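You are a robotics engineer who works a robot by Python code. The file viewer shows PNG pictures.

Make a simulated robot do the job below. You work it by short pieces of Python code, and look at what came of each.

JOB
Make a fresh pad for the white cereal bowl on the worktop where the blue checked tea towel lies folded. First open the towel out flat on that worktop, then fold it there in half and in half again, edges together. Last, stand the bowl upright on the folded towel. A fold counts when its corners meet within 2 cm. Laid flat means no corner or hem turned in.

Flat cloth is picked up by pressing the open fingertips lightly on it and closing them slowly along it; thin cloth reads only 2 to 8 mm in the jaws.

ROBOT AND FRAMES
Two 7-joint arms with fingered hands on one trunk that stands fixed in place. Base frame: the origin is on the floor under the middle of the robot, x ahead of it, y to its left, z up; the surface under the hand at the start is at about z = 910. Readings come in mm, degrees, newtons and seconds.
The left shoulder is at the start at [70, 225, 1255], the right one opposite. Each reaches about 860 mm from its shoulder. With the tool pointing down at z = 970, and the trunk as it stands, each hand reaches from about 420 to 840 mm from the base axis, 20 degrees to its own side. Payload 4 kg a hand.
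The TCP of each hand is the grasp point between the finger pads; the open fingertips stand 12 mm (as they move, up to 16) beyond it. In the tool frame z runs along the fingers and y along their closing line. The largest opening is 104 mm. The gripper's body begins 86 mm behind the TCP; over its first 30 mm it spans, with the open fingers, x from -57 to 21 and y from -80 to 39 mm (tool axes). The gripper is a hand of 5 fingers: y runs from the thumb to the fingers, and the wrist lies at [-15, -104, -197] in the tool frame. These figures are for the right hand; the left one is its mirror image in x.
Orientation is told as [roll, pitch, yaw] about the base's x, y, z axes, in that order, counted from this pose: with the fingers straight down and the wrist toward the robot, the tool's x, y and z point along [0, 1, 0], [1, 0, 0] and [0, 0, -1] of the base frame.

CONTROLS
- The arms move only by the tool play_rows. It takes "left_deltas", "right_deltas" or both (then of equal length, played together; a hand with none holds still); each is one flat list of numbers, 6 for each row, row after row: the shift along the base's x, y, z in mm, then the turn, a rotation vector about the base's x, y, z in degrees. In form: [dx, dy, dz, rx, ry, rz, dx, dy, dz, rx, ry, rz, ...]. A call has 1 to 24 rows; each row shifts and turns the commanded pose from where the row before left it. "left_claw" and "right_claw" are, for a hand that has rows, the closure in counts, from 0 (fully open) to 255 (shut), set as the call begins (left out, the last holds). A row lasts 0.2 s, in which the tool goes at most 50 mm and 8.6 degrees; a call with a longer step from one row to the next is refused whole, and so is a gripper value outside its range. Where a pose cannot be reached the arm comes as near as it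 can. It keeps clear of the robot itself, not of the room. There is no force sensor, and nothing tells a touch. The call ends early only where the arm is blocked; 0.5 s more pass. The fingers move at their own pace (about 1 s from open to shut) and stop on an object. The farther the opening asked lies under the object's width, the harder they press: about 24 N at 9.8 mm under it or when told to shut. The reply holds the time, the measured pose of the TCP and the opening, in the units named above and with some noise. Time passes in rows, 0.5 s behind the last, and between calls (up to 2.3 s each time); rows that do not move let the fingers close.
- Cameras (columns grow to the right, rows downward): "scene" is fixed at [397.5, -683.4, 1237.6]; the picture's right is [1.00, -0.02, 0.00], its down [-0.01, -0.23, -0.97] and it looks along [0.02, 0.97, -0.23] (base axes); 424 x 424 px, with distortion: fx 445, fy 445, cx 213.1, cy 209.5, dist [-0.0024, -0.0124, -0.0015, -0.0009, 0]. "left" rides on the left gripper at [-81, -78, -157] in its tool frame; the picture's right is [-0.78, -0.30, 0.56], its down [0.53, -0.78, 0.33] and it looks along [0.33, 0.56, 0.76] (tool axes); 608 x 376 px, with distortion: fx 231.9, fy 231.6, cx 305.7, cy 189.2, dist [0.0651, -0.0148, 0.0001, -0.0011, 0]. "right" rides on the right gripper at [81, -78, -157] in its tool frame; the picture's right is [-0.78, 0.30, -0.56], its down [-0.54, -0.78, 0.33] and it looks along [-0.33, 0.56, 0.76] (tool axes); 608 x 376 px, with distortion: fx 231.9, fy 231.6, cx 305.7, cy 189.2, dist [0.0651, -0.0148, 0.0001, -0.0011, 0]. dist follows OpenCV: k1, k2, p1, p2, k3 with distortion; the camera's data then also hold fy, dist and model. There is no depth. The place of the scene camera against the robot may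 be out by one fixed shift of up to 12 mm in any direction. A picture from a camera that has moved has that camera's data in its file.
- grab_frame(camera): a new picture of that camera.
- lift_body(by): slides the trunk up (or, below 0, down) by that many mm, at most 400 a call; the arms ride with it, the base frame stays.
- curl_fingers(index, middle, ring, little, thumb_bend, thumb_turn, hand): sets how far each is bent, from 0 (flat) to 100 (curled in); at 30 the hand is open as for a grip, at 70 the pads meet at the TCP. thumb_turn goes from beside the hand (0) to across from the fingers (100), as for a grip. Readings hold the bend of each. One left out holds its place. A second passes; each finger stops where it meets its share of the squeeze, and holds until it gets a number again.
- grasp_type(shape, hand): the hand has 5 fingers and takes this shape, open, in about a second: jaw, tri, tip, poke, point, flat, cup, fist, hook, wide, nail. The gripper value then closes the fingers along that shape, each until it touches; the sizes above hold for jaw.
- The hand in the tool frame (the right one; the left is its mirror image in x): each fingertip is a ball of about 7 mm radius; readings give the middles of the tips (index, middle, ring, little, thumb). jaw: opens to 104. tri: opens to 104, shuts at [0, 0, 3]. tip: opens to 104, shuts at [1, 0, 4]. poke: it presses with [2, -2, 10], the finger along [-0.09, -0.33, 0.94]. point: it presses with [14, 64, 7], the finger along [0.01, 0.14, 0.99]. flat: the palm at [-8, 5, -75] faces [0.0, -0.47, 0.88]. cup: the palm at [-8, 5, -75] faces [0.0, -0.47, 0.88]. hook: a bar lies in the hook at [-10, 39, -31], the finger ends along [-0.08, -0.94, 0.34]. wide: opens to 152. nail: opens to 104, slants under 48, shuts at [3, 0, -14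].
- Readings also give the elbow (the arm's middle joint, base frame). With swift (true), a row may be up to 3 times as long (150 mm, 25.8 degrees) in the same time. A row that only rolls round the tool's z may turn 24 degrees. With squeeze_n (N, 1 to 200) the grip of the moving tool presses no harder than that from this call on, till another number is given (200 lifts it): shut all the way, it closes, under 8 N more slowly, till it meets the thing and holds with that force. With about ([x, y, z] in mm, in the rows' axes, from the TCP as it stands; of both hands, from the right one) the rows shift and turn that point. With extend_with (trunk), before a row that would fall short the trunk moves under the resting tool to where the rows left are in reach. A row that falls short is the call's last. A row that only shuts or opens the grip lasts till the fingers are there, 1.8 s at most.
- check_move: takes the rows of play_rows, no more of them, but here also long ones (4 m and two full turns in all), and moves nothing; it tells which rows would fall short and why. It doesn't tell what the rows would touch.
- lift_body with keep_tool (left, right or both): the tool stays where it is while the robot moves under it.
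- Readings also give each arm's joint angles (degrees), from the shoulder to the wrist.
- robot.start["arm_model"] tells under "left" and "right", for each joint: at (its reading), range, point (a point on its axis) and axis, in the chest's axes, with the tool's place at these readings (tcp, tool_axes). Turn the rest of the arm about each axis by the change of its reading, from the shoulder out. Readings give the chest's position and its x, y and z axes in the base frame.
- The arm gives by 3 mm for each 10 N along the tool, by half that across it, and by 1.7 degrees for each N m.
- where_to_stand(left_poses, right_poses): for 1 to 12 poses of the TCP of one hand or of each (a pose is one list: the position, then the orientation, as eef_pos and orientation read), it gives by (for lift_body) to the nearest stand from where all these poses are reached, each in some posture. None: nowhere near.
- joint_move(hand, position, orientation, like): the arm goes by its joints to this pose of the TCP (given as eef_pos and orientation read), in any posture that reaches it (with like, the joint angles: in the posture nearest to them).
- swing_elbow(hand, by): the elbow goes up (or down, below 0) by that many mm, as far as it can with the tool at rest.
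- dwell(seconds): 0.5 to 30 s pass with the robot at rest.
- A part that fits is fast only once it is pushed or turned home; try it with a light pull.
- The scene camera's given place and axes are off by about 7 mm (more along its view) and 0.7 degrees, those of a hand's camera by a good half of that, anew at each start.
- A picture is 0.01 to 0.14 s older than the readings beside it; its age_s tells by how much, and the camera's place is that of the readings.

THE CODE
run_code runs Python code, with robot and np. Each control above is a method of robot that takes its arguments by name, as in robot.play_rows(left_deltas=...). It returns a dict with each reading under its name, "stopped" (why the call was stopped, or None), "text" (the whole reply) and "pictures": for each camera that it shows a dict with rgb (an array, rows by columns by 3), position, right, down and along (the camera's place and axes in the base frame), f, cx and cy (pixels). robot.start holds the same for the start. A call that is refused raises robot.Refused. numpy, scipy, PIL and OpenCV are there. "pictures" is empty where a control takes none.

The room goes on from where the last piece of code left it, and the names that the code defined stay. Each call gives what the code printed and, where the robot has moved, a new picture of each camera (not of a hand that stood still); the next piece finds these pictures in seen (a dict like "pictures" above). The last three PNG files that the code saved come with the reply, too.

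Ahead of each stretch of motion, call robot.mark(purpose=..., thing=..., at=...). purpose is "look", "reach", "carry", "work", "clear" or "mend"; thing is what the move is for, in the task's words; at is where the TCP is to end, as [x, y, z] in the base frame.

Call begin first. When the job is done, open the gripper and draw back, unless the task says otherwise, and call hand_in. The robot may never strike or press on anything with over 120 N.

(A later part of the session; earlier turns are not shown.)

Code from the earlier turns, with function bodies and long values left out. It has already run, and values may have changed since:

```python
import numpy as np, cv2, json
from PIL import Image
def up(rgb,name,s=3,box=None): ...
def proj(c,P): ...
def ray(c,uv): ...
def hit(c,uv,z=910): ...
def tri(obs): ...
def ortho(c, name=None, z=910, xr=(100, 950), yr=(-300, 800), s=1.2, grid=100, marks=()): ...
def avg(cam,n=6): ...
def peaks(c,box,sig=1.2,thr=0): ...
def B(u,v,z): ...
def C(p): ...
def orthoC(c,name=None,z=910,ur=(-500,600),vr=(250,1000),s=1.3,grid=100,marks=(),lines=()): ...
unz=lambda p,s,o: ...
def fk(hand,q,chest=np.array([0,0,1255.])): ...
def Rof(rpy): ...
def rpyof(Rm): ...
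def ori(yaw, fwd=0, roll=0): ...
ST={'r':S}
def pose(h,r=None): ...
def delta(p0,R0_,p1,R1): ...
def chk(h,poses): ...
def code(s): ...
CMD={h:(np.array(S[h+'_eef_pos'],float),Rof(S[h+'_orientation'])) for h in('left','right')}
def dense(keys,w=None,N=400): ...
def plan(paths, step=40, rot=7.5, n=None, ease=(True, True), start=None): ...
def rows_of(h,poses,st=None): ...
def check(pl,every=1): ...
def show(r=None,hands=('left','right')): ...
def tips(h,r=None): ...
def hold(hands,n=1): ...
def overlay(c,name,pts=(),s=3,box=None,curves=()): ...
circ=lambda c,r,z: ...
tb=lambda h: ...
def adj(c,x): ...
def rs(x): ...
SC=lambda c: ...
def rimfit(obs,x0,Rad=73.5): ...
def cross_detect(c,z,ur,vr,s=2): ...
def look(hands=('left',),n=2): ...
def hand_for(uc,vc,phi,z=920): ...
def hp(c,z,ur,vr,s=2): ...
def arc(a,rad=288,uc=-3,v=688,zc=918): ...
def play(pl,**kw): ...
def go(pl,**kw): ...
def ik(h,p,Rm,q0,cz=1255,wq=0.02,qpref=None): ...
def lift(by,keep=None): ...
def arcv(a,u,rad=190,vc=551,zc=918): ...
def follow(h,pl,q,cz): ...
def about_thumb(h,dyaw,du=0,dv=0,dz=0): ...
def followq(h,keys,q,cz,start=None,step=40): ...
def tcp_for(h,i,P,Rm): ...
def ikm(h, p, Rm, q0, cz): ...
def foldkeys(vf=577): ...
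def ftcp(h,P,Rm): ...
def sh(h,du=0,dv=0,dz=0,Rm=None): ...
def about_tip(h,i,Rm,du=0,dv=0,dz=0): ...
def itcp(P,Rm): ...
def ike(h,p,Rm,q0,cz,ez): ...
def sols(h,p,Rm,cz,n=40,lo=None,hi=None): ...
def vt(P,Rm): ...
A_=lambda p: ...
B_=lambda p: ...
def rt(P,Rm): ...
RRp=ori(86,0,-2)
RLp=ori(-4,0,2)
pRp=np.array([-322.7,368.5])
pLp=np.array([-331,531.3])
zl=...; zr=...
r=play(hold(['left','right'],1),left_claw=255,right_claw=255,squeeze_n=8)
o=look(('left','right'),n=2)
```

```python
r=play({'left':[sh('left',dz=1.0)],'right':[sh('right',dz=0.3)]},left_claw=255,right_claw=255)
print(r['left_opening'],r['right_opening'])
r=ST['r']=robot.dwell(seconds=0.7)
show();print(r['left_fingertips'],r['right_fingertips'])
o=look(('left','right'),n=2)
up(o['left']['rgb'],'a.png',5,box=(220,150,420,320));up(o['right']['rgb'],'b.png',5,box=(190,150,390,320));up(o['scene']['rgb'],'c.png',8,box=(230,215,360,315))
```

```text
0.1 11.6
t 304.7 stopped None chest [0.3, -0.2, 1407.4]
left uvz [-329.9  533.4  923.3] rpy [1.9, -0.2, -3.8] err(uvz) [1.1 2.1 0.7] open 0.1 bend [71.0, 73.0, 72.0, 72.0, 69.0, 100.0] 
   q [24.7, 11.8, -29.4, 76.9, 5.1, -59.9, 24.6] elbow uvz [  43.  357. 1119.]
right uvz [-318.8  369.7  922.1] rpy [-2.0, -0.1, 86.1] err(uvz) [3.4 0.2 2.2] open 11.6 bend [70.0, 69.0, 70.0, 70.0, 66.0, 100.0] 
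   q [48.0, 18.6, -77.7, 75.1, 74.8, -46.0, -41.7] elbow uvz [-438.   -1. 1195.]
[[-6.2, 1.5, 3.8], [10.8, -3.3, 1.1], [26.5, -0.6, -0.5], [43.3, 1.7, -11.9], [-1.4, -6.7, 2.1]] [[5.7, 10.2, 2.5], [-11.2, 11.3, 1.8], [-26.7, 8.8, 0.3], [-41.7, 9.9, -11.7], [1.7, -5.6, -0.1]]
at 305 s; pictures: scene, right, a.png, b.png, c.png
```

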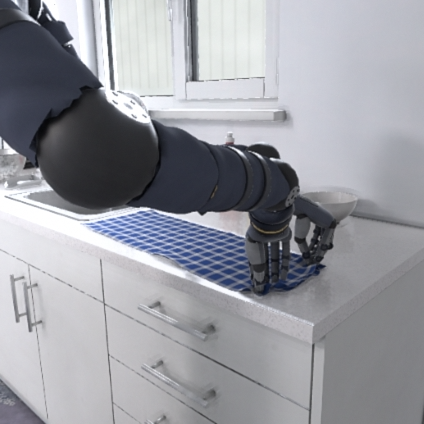

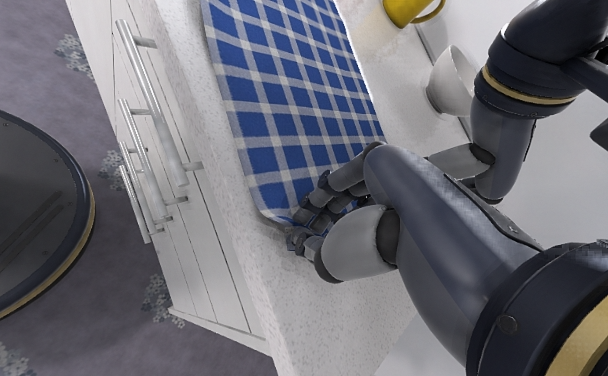

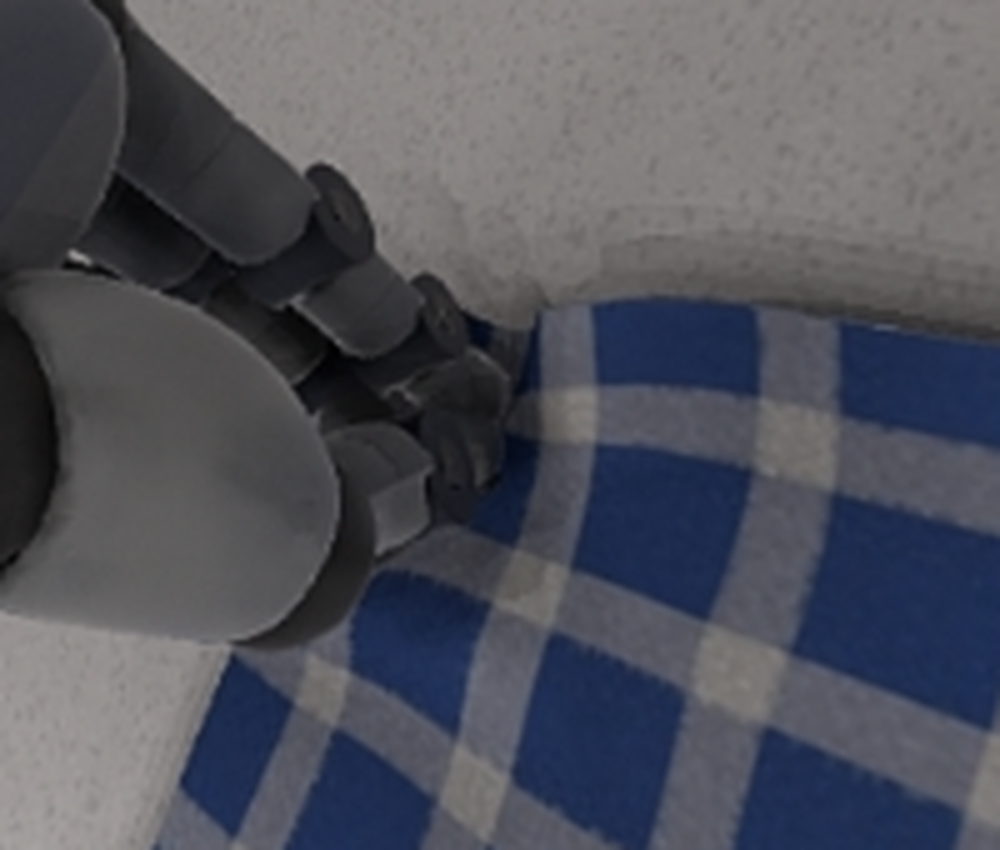

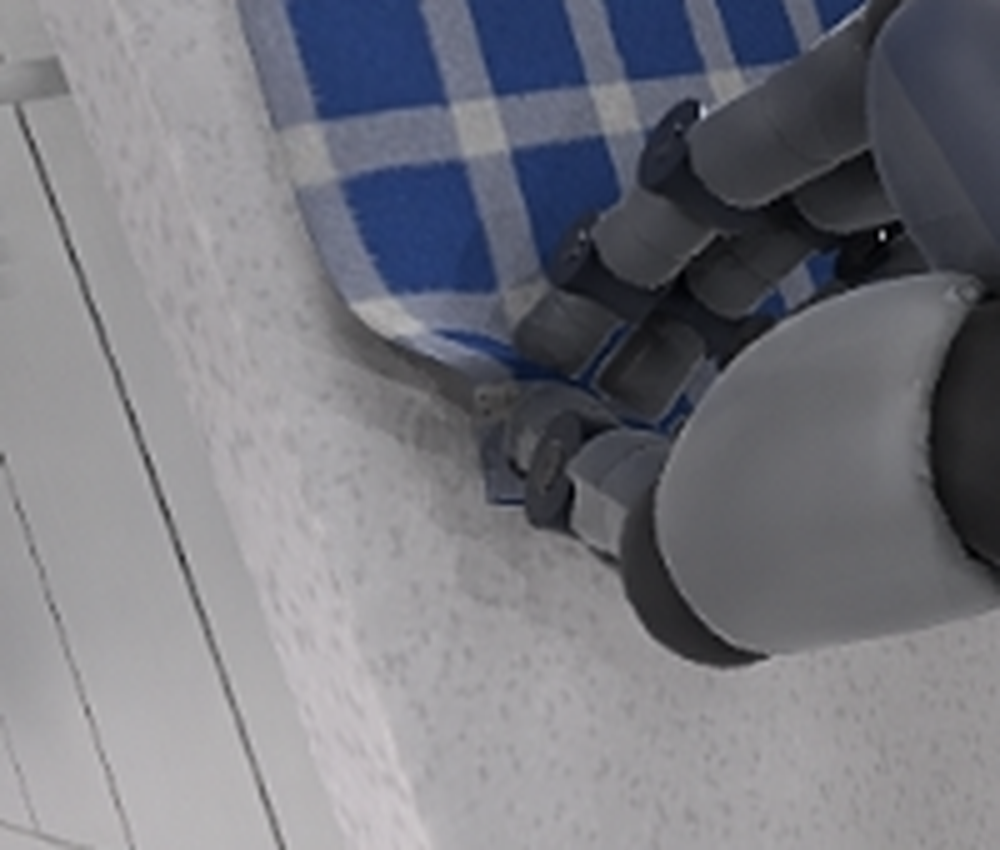

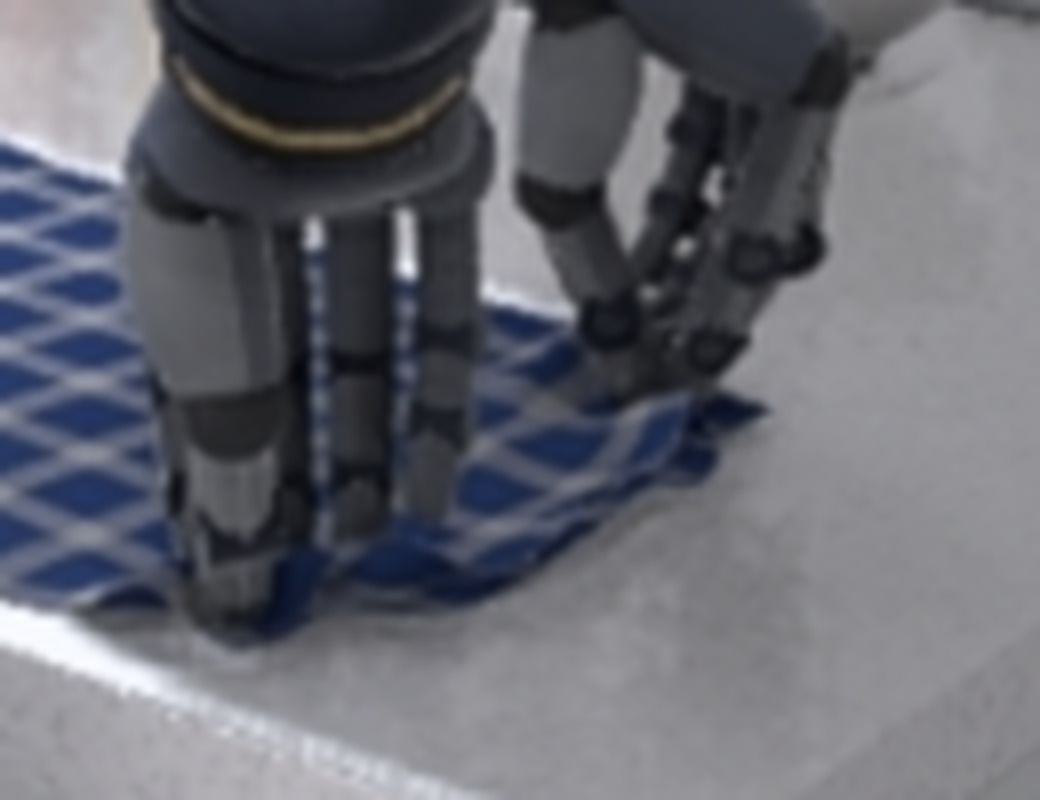

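```python
robot.mark(purpose='mend',thing='tea towel (far corner, pinch anew along the threads)',at=[float(x) for x in B(-333,545,922)])
r=play({'left':[CMD['left']]*2},left_claw=178)
RLp=ori(-45,0,2)
r=go(plan({'left':[(B(-329,535,938),ori(-15,0,2)),(B(-325,545,945),RLp)]},step=20))
show();print(np.round(tips('left'),1))
o=look(('left','right'),n=3)
orthoC(o['left'],'a.png',z=913,ur=(-400,-200),vr=(420,620),s=4.5,grid=25,marks=[t[:2] for t in tips('left')]);up(o['left']['rgb'],'b.png',4,box=(220,110,470,320));up(o['scene']['rgb'],'c.png',8,box=(230,215,360,315))
```

```text
t 308.7 stopped None chest [-0.8, -1.0, 1406.9]
left uvz [-324.1  546.5  946.2] rpy [1.9, -0.2, -45.1] err(uvz) [0.9 1.5 1.2] open 33.3 bend [58.0, 58.0, 58.0, 58.0, 57.0, 100.0] 
   q [34.0, 22.8, -35.7, 70.3, 50.9, -55.2, -28.5] elbow uvz [  60.  422. 1163.]
right uvz [-319.8  370.1  922. ] rpy [-2.0, -0.1, 86.1] err(uvz) [2.4 0.6 2.1] open 11.6 bend [70.0, 69.0, 70.0, 70.0, 66.0, 100.0] 
   q [48.0, 18.6, -77.7, 75.1, 74.8, -46.0, -41.7] elbow uvz [-438.   -1. 1195.]
[[-347.5  540.5  942.5]
 [-347.7  557.1  943.1]
 [-346.9  574.   947.1]
 [-349.   587.8  959.8]
 [-300.6  546.6  943.2]]
at 309 s; pictures: scene, left, a.png, b.png, c.png
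```

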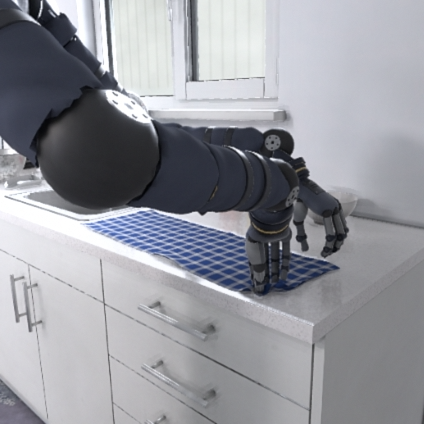

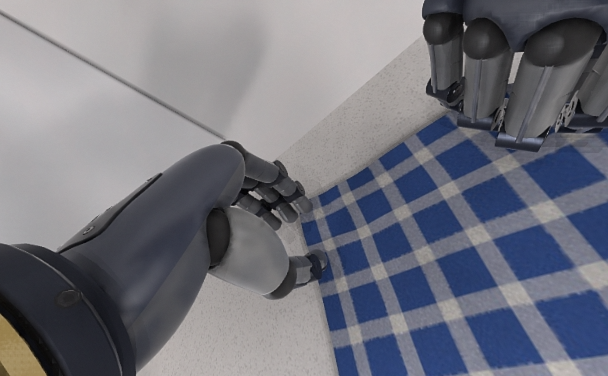

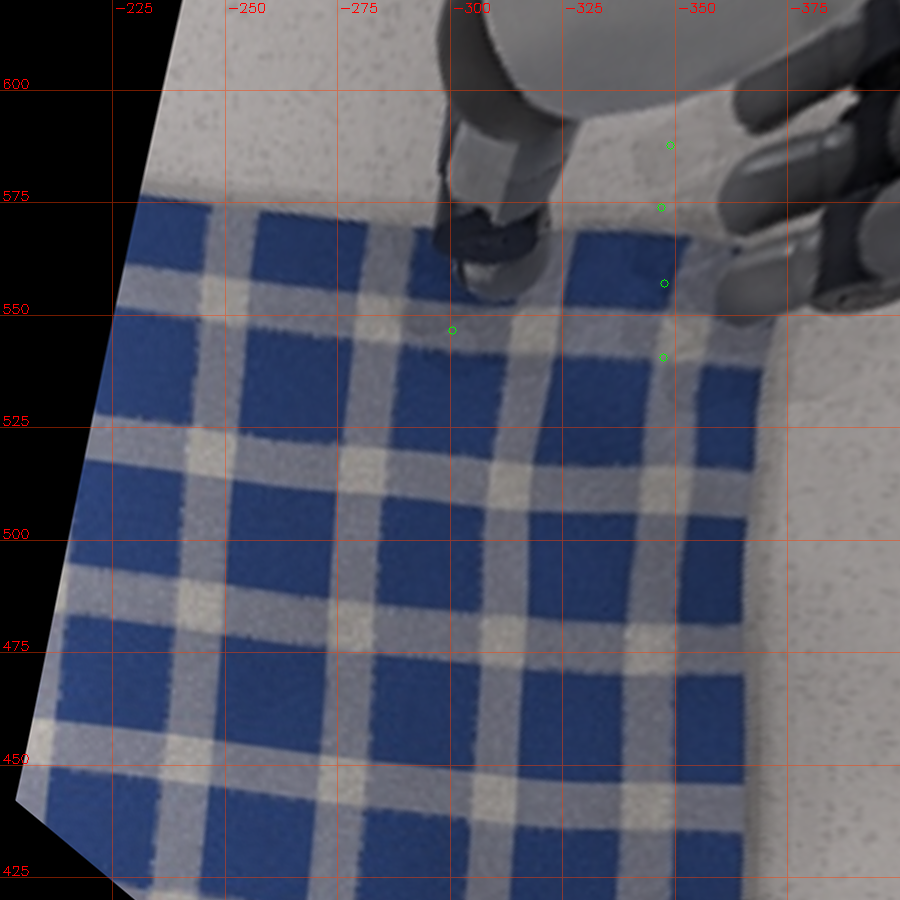

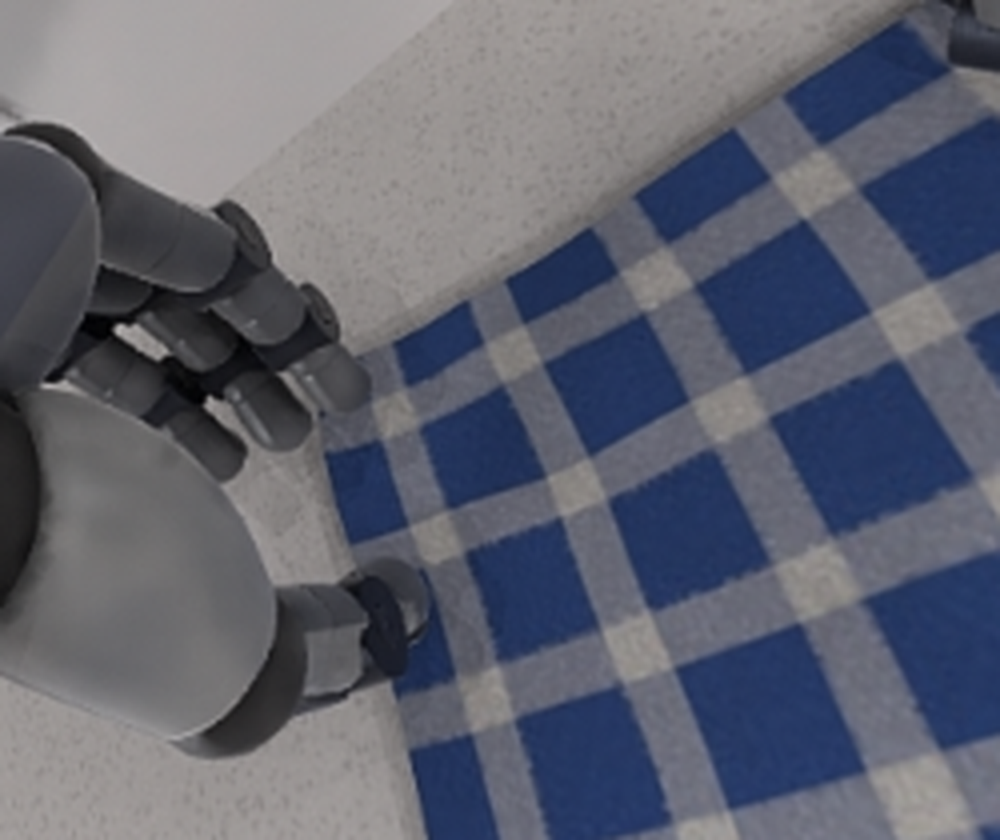

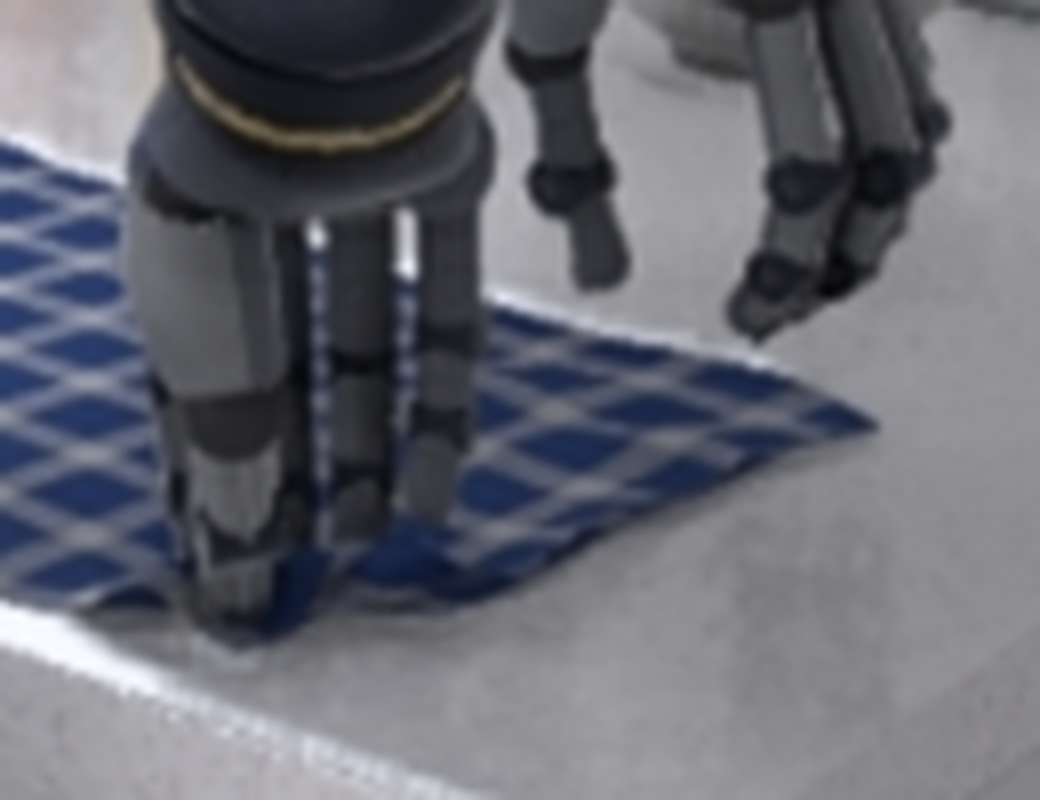

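```python
RLp=ori(-48,0,1.5);pLp=np.array([-339.5,541])
r=play(plan({'left':[(B(*pLp,931),RLp),(B(*pLp,921.5),RLp)]},step=12),left_claw=180)
print(np.round(tips('left'),1),np.round(C(pose('left')[0]-CMD['left'][0]),1),r['left_opening'])
e=C(pose('left')[0]-CMD['left'][0])[2]
if e<1.5:
    r=play({'left':[sh('left',dz=-1.5)]});print(np.round(tips('left')[:,2],1),np.round(C(pose('left')[0]-CMD['left'][0]),1))
r=play(hold(['left'],1),left_claw=255)
r=ST['r']=robot.dwell(seconds=0.8)
show(hands=('left',));print(r['left_fingertips'])
o=look(('left',),n=2)
up(o['left']['rgb'],'a.png',5,box=(220,150,420,320));up(o['scene']['rgb'],'c.png',8,box=(230,215,360,315))
```

```text
[[-360.6  535.6  920.1]
 [-362.5  553.4  920.3]
 [-364.2  569.3  924.4]
 [-366.9  583.1  937. ]
 [-316.6  544.1  920.6]] [-0.5  2.   2.1] 28.3
t 312.1 stopped None chest [-0.1, 0.0, 1408.4]
left uvz [-340.8  542.7  925.6] rpy [1.8, -0.2, -48.0] err(uvz) [-1.3  1.7  4.1] open 0.0 bend [70.0, 71.0, 71.0, 72.0, 70.0, 100.0] 
   q [36.1, 19.3, -36.7, 62.2, 53.6, -52.7, -35.3] elbow uvz [  37.  419. 1164.]
[[-6.6, 2.6, 4.5], [11.9, 3.3, 5.4], [26.7, 2.4, 0.2], [43.5, 1.9, -14.3], [-0.2, -10.7, 3.9]]
at 313 s; pictures: scene, left, a.png, c.png
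```

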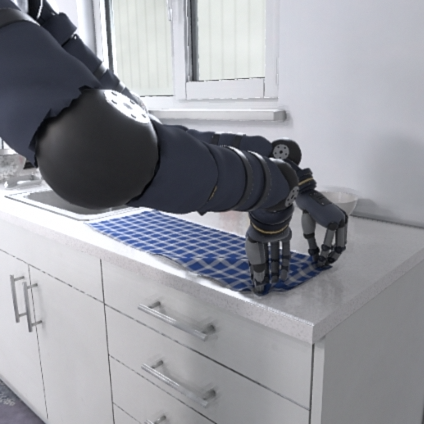

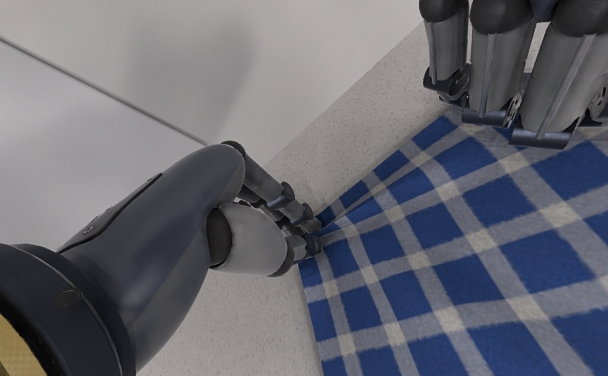

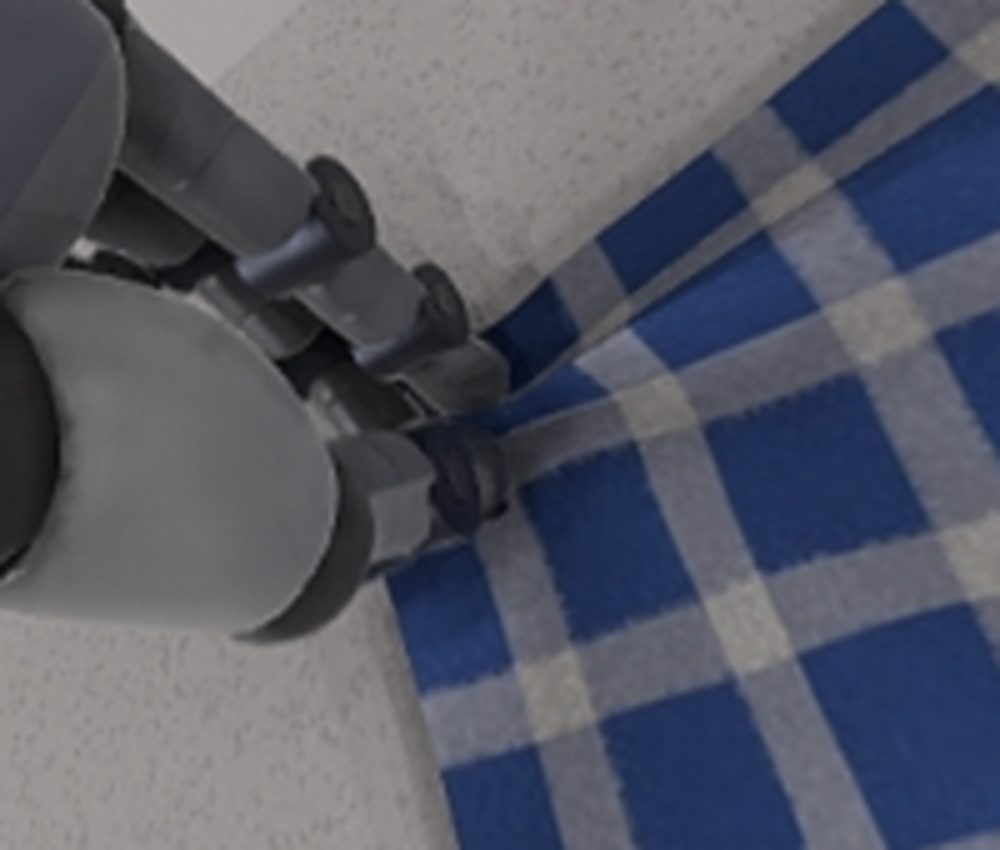

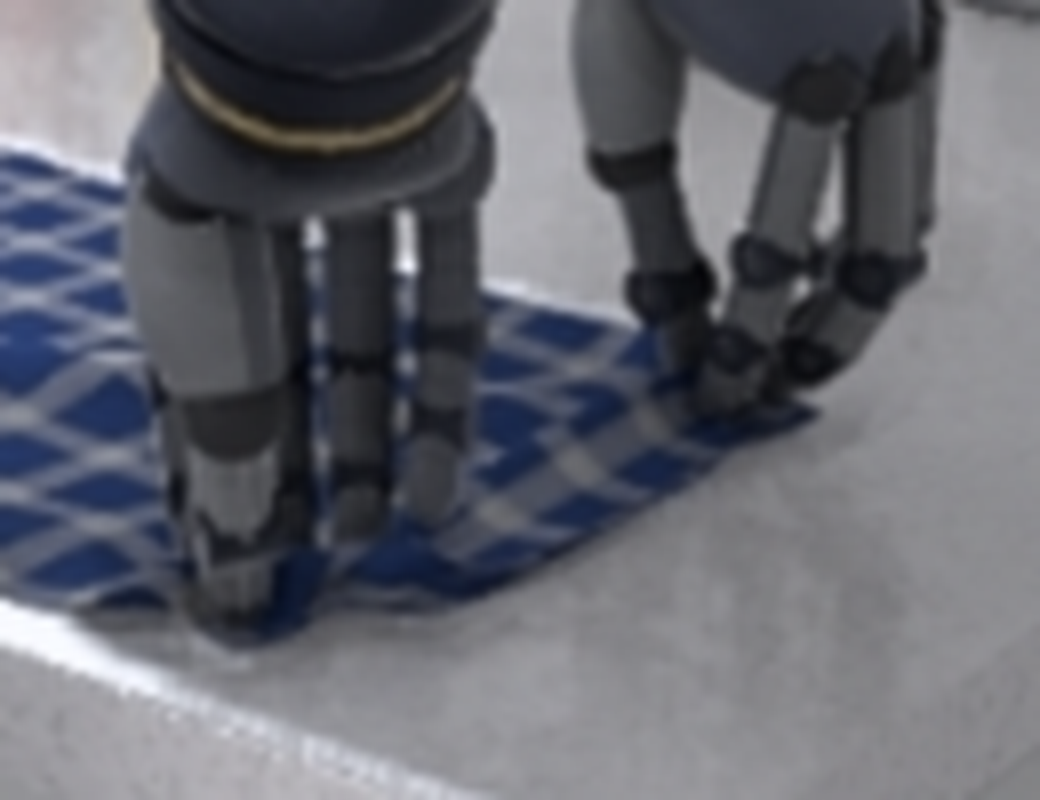

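```python
robot.mark(purpose='work',thing='tea towel (second fold)',at=[float(x) for x in B(-50,563,945)])
r=go(plan({'left':[(B(-343,542,972),RLp)],'right':[(B(-328,370,970),ori(88,0,-2))]},step=16))
show();print(r['left_fingertips'],r['right_fingertips'])
o=look(('left','right'),n=2)
up(o['left']['rgb'],'a.png',4,box=(220,110,470,320));up(o['right']['rgb'],'b.png',4,box=(150,110,400,320));up(o['scene']['rgb'],'c.png',7,box=(210,195,360,315))
```

```text
t 314.6 stopped None chest [0.1, 0.5, 1407.9]
left uvz [-343.   544.8  970.1] rpy [1.6, 0.2, -47.8] err(uvz) [-0.   2.8 -1.9] open 0.0 bend [70.0, 71.0, 72.0, 72.0, 70.0, 100.0] 
   q [37.7, 21.4, -36.2, 69.3, 52.5, -58.7, -29.8] elbow uvz [  42.  428. 1171.]
right uvz [-329.3  369.2  971.1] rpy [-2.0, 0.1, 88.0] err(uvz) [-1.3 -0.8  1.1] open 11.5 bend [70.0, 69.0, 70.0, 70.0, 66.0, 100.0] 
   q [51.7, 21.1, -76.0, 81.0, 76.2, -51.4, -39.6] elbow uvz [-455.   -3. 1214.]
[[-5.9, 3.9, 3.5], [10.8, 2.4, 3.8], [26.8, -1.3, 0.0], [43.5, 1.9, -14.3], [0.5, -10.1, 4.2]] [[5.7, 10.2, 2.5], [-11.2, 11.3, 1.8], [-26.7, 8.8, 0.3], [-41.7, 9.9, -11.7], [1.7, -5.6, -0.1]]
at 315 s; pictures: scene, right, left, a.png, b.png, c.png
```

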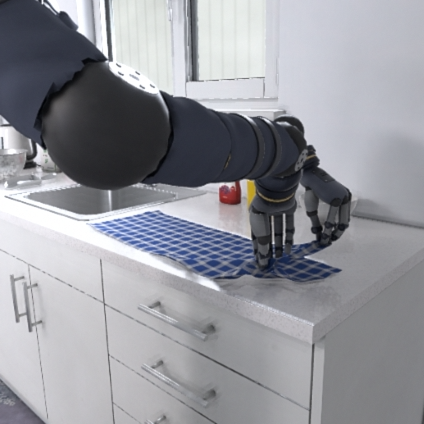

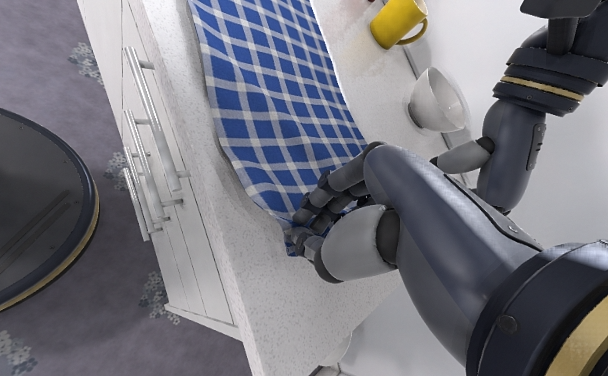

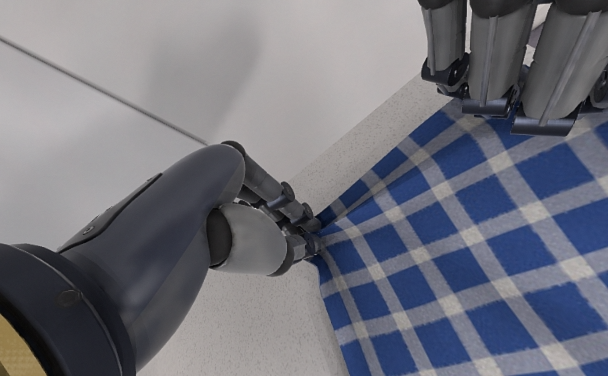

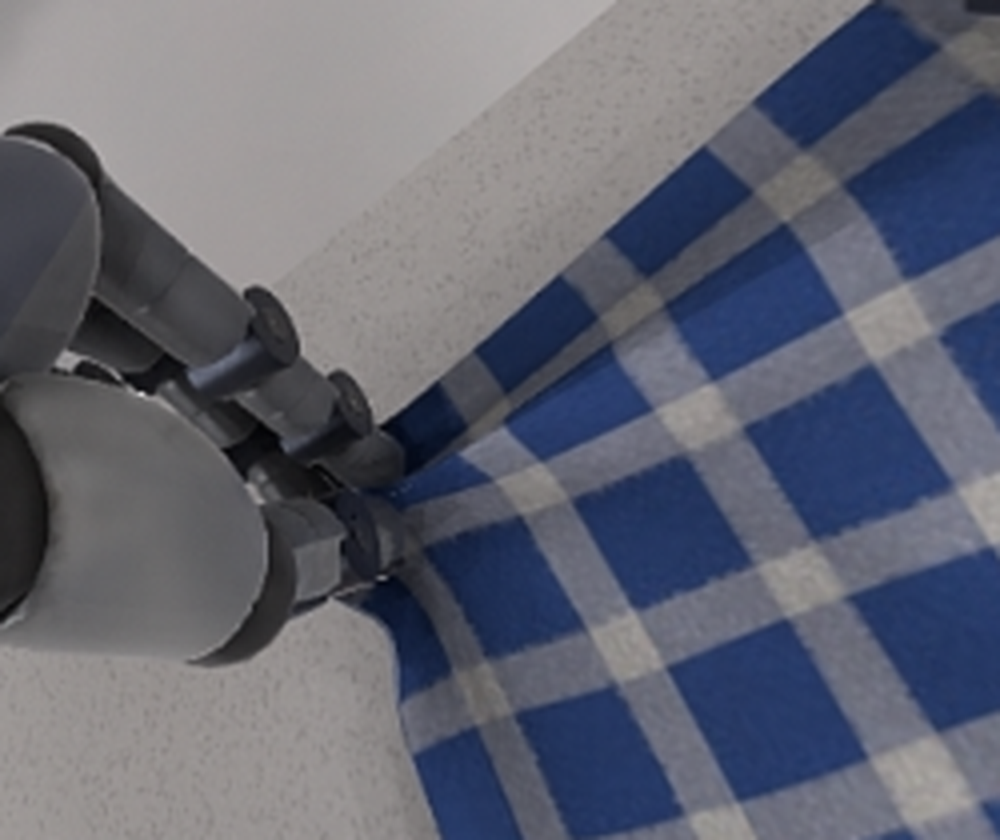

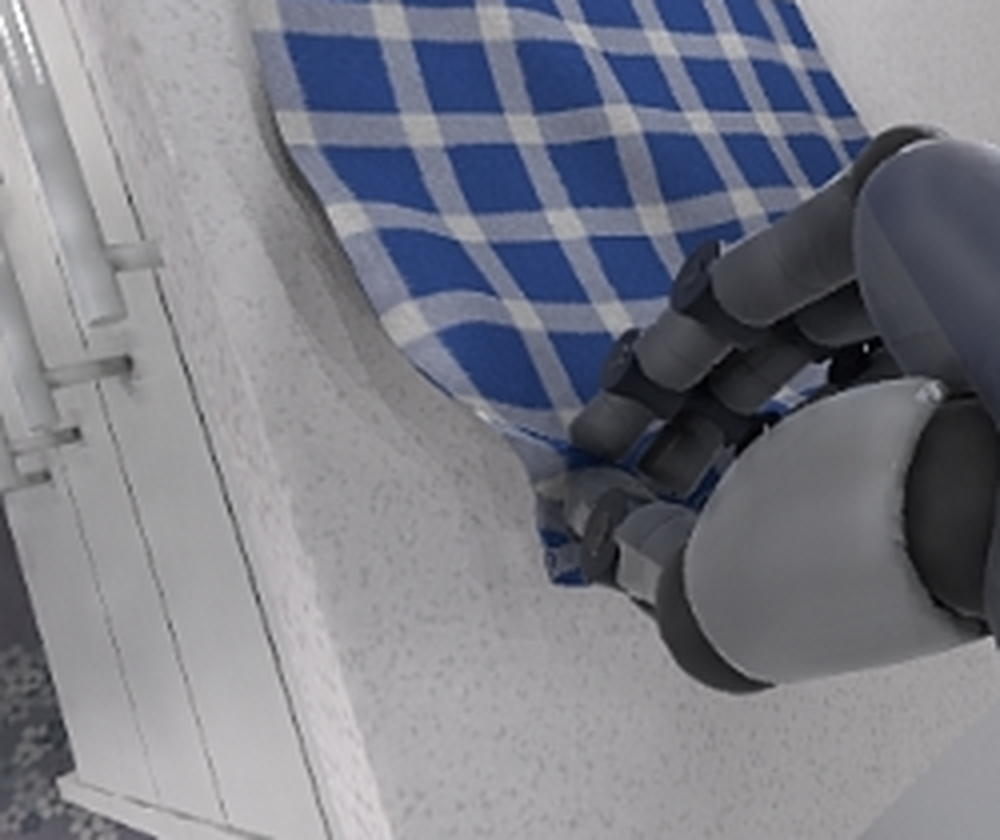

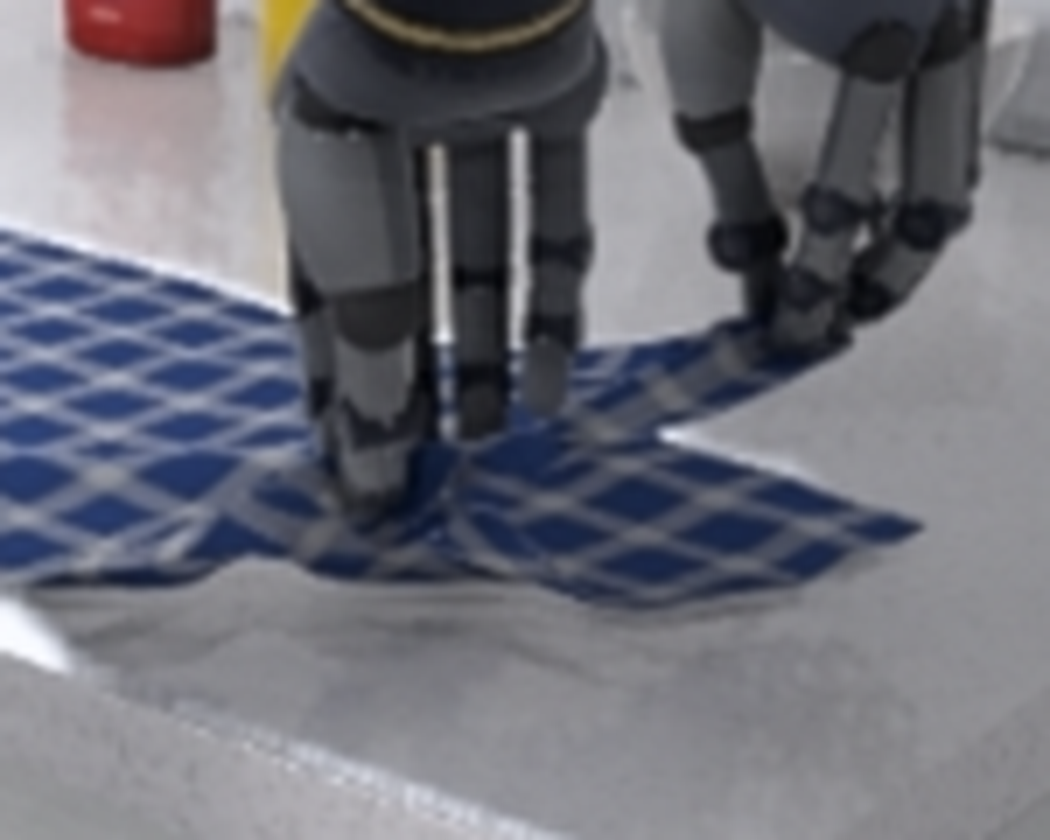

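```python
import inspect
show()
L=look(('left','right'),3)
print(L.keys())
```

```text
t 314.6 stopped None chest [0.1, 0.5, 1407.9]
left uvz [-343.   544.8  970.1] rpy [1.6, 0.2, -47.8] err(uvz) [-0.   2.8 -1.9] open 0.0 bend [70.0, 71.0, 72.0, 72.0, 70.0, 100.0] 
   q [37.7, 21.4, -36.2, 69.3, 52.5, -58.7, -29.8] elbow uvz [  42.  428. 1171.]
right uvz [-329.3  369.2  971.1] rpy [-2.0, 0.1, 88.0] err(uvz) [-1.3 -0.8  1.1] open 11.5 bend [70.0, 69.0, 70.0, 70.0, 66.0, 100.0] 
   q [51.7, 21.1, -76.0, 81.0, 76.2, -51.4, -39.6] elbow uvz [-455.   -3. 1214.]
dict_keys(['left', 'right', 'scene'])
at 315 s; pictures: none, as the robot has not moved
```

```python
up(L['left']['rgb'],'a.png',2)
up(L['right']['rgb'],'b.png',2)
up(L['scene']['rgb'],'c.png',3)
print(tips('left').round(1)); print(tips('right').round(1))
```

```text
[[-346.6  538.8  966.4]
 [-345.9  555.6  966.6]
 [-343.   571.6  970.9]
 [-347.1  587.8  985.6]
 [-332.9  545.9  966. ]]
[[-318.2  372.8  968.4]
 [-329.8  385.1  969.7]
 [-342.8  393.8  971.7]
 [-352.7  404.6  984.2]
 [-331.9  363.9  971.2]]
at 315 s; pictures: a.png, b.png, c.png
```

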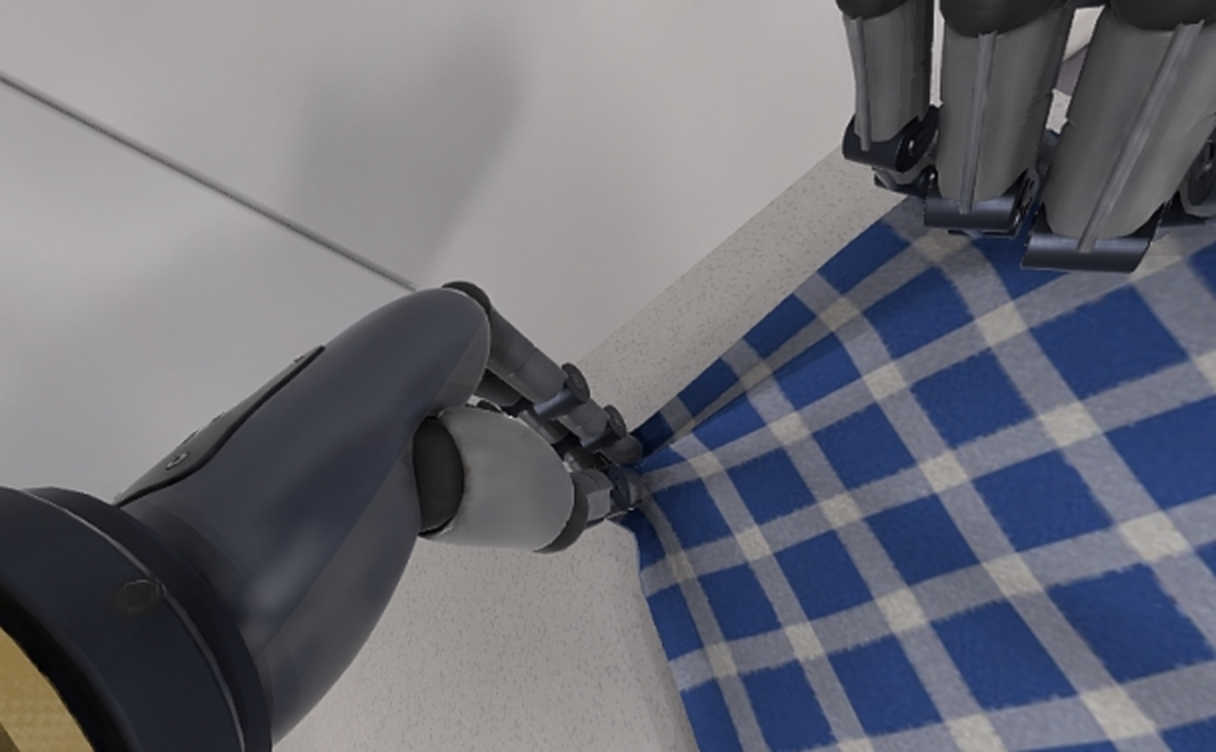

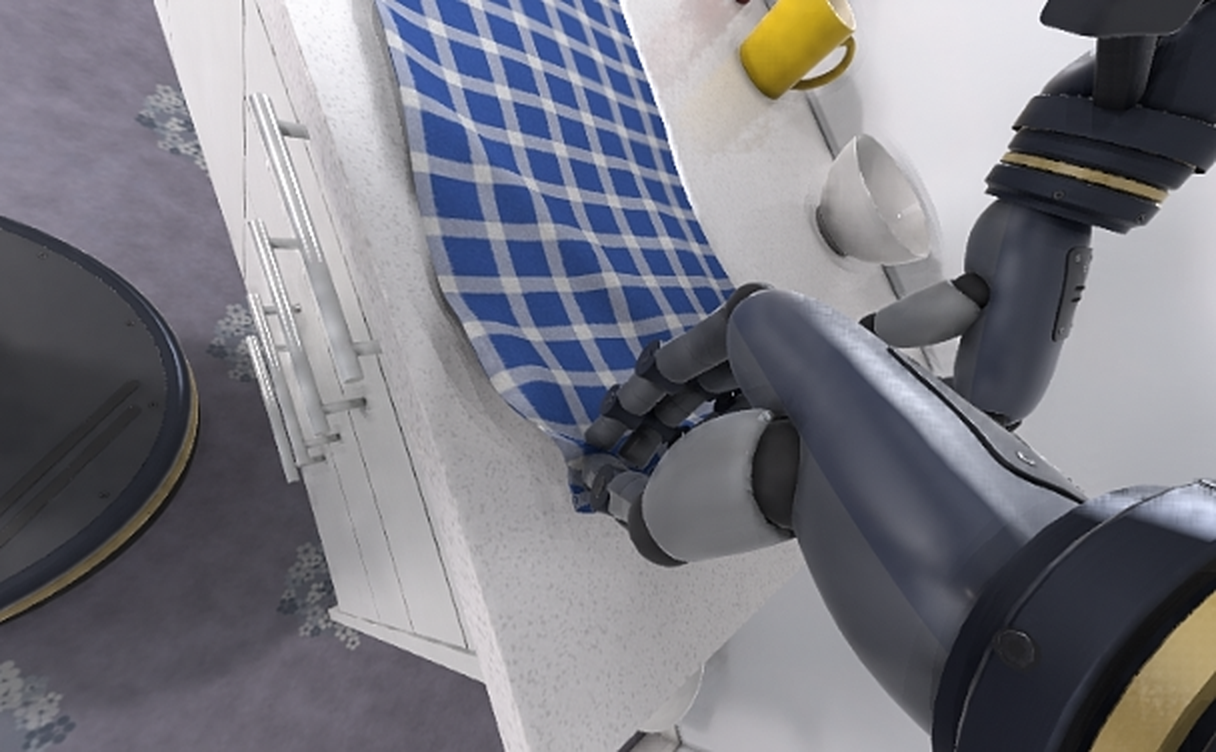

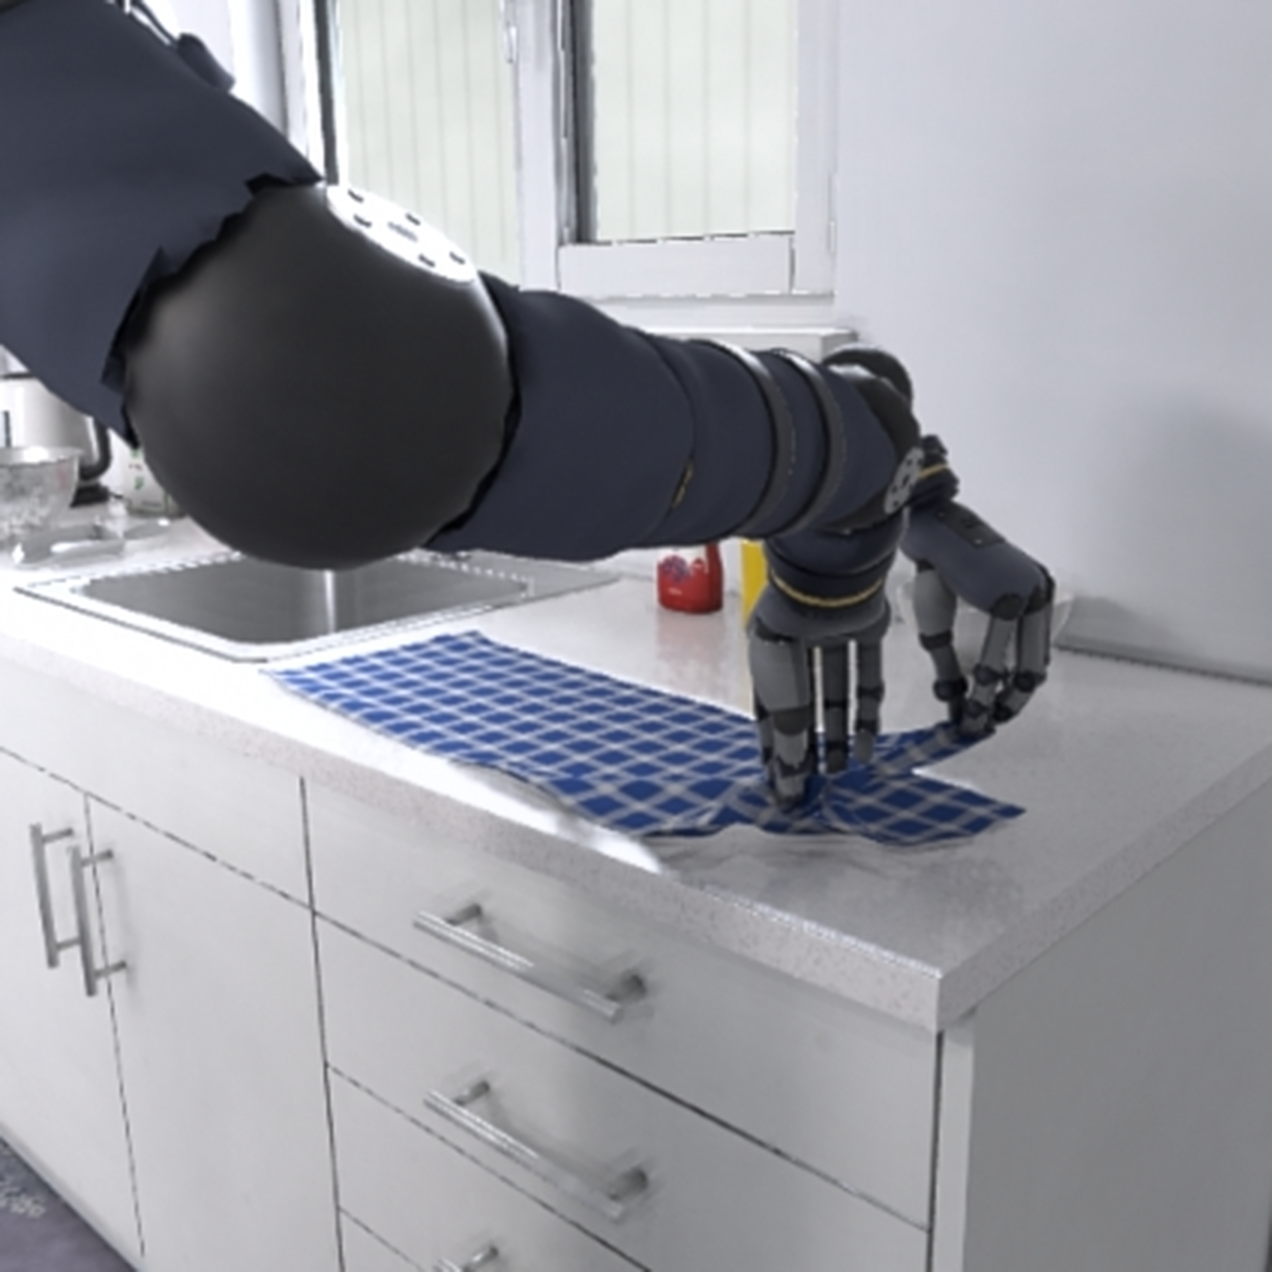

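```python
t=tips('left')
a=orthoC(L['left'],None,z=912,ur=(-460,-200),vr=(320,640),s=3,grid=50,marks=[tuple(x[:2]) for x in t])
b=orthoC(L['scene'],None,z=912,ur=(-460,-200),vr=(320,640),s=3,grid=50,marks=[tuple(x[:2]) for x in t])
Image.fromarray(np.hstack([a,b])).save('a.png')
up(L['scene']['rgb'],'b.png',8,(215,225,355,295))
print(C(hit(L['scene'],(1023/3-.5,811/3-.5),912)))
for uv in [(905,200),(820,272),(700,375),(640,430)]:
    print(C(hit(L['left'],(uv[0]/2-.5,uv[1]/2-.5),912)).round(1))
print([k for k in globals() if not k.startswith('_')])
```

```text
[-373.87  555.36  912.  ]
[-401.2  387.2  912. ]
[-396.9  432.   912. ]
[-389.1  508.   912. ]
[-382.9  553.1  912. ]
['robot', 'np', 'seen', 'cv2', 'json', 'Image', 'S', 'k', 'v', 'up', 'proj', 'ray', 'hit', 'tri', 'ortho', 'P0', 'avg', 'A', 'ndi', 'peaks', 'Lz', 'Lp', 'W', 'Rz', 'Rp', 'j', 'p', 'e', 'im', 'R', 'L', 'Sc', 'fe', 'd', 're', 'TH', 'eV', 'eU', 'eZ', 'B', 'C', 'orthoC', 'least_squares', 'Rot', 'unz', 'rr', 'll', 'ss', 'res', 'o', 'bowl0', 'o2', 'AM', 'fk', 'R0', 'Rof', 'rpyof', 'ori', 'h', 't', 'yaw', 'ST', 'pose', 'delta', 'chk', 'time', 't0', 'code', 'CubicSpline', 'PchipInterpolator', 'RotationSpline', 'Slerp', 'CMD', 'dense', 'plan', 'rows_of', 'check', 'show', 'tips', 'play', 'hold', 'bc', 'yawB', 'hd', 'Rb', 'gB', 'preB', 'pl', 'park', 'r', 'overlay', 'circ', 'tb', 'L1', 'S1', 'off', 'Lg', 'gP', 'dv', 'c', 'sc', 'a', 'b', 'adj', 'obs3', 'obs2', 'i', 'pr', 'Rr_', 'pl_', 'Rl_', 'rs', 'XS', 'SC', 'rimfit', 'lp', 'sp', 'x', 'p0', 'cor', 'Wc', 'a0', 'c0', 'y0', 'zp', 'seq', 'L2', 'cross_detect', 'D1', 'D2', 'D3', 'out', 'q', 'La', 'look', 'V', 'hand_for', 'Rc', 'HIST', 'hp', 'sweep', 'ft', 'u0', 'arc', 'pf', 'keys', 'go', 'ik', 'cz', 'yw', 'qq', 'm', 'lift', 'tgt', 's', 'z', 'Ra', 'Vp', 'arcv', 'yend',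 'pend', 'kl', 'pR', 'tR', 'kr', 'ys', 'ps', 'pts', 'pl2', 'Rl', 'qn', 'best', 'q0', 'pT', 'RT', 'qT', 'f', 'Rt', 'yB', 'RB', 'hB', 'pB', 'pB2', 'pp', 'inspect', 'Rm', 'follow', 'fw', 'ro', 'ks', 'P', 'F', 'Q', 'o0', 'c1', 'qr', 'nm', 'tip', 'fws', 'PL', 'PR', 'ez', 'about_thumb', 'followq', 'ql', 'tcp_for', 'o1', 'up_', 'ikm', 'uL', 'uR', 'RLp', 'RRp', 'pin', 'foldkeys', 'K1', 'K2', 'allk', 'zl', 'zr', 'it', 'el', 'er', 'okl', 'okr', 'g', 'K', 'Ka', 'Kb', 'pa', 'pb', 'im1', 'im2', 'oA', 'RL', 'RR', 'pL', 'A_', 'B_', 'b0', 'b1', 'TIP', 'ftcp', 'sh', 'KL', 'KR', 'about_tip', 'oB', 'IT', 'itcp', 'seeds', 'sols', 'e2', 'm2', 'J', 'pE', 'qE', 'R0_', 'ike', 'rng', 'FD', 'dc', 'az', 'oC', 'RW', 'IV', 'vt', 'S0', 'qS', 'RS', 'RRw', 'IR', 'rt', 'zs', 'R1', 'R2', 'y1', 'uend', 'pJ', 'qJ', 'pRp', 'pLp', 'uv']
at 315 s; pictures: a.png, b.png
```

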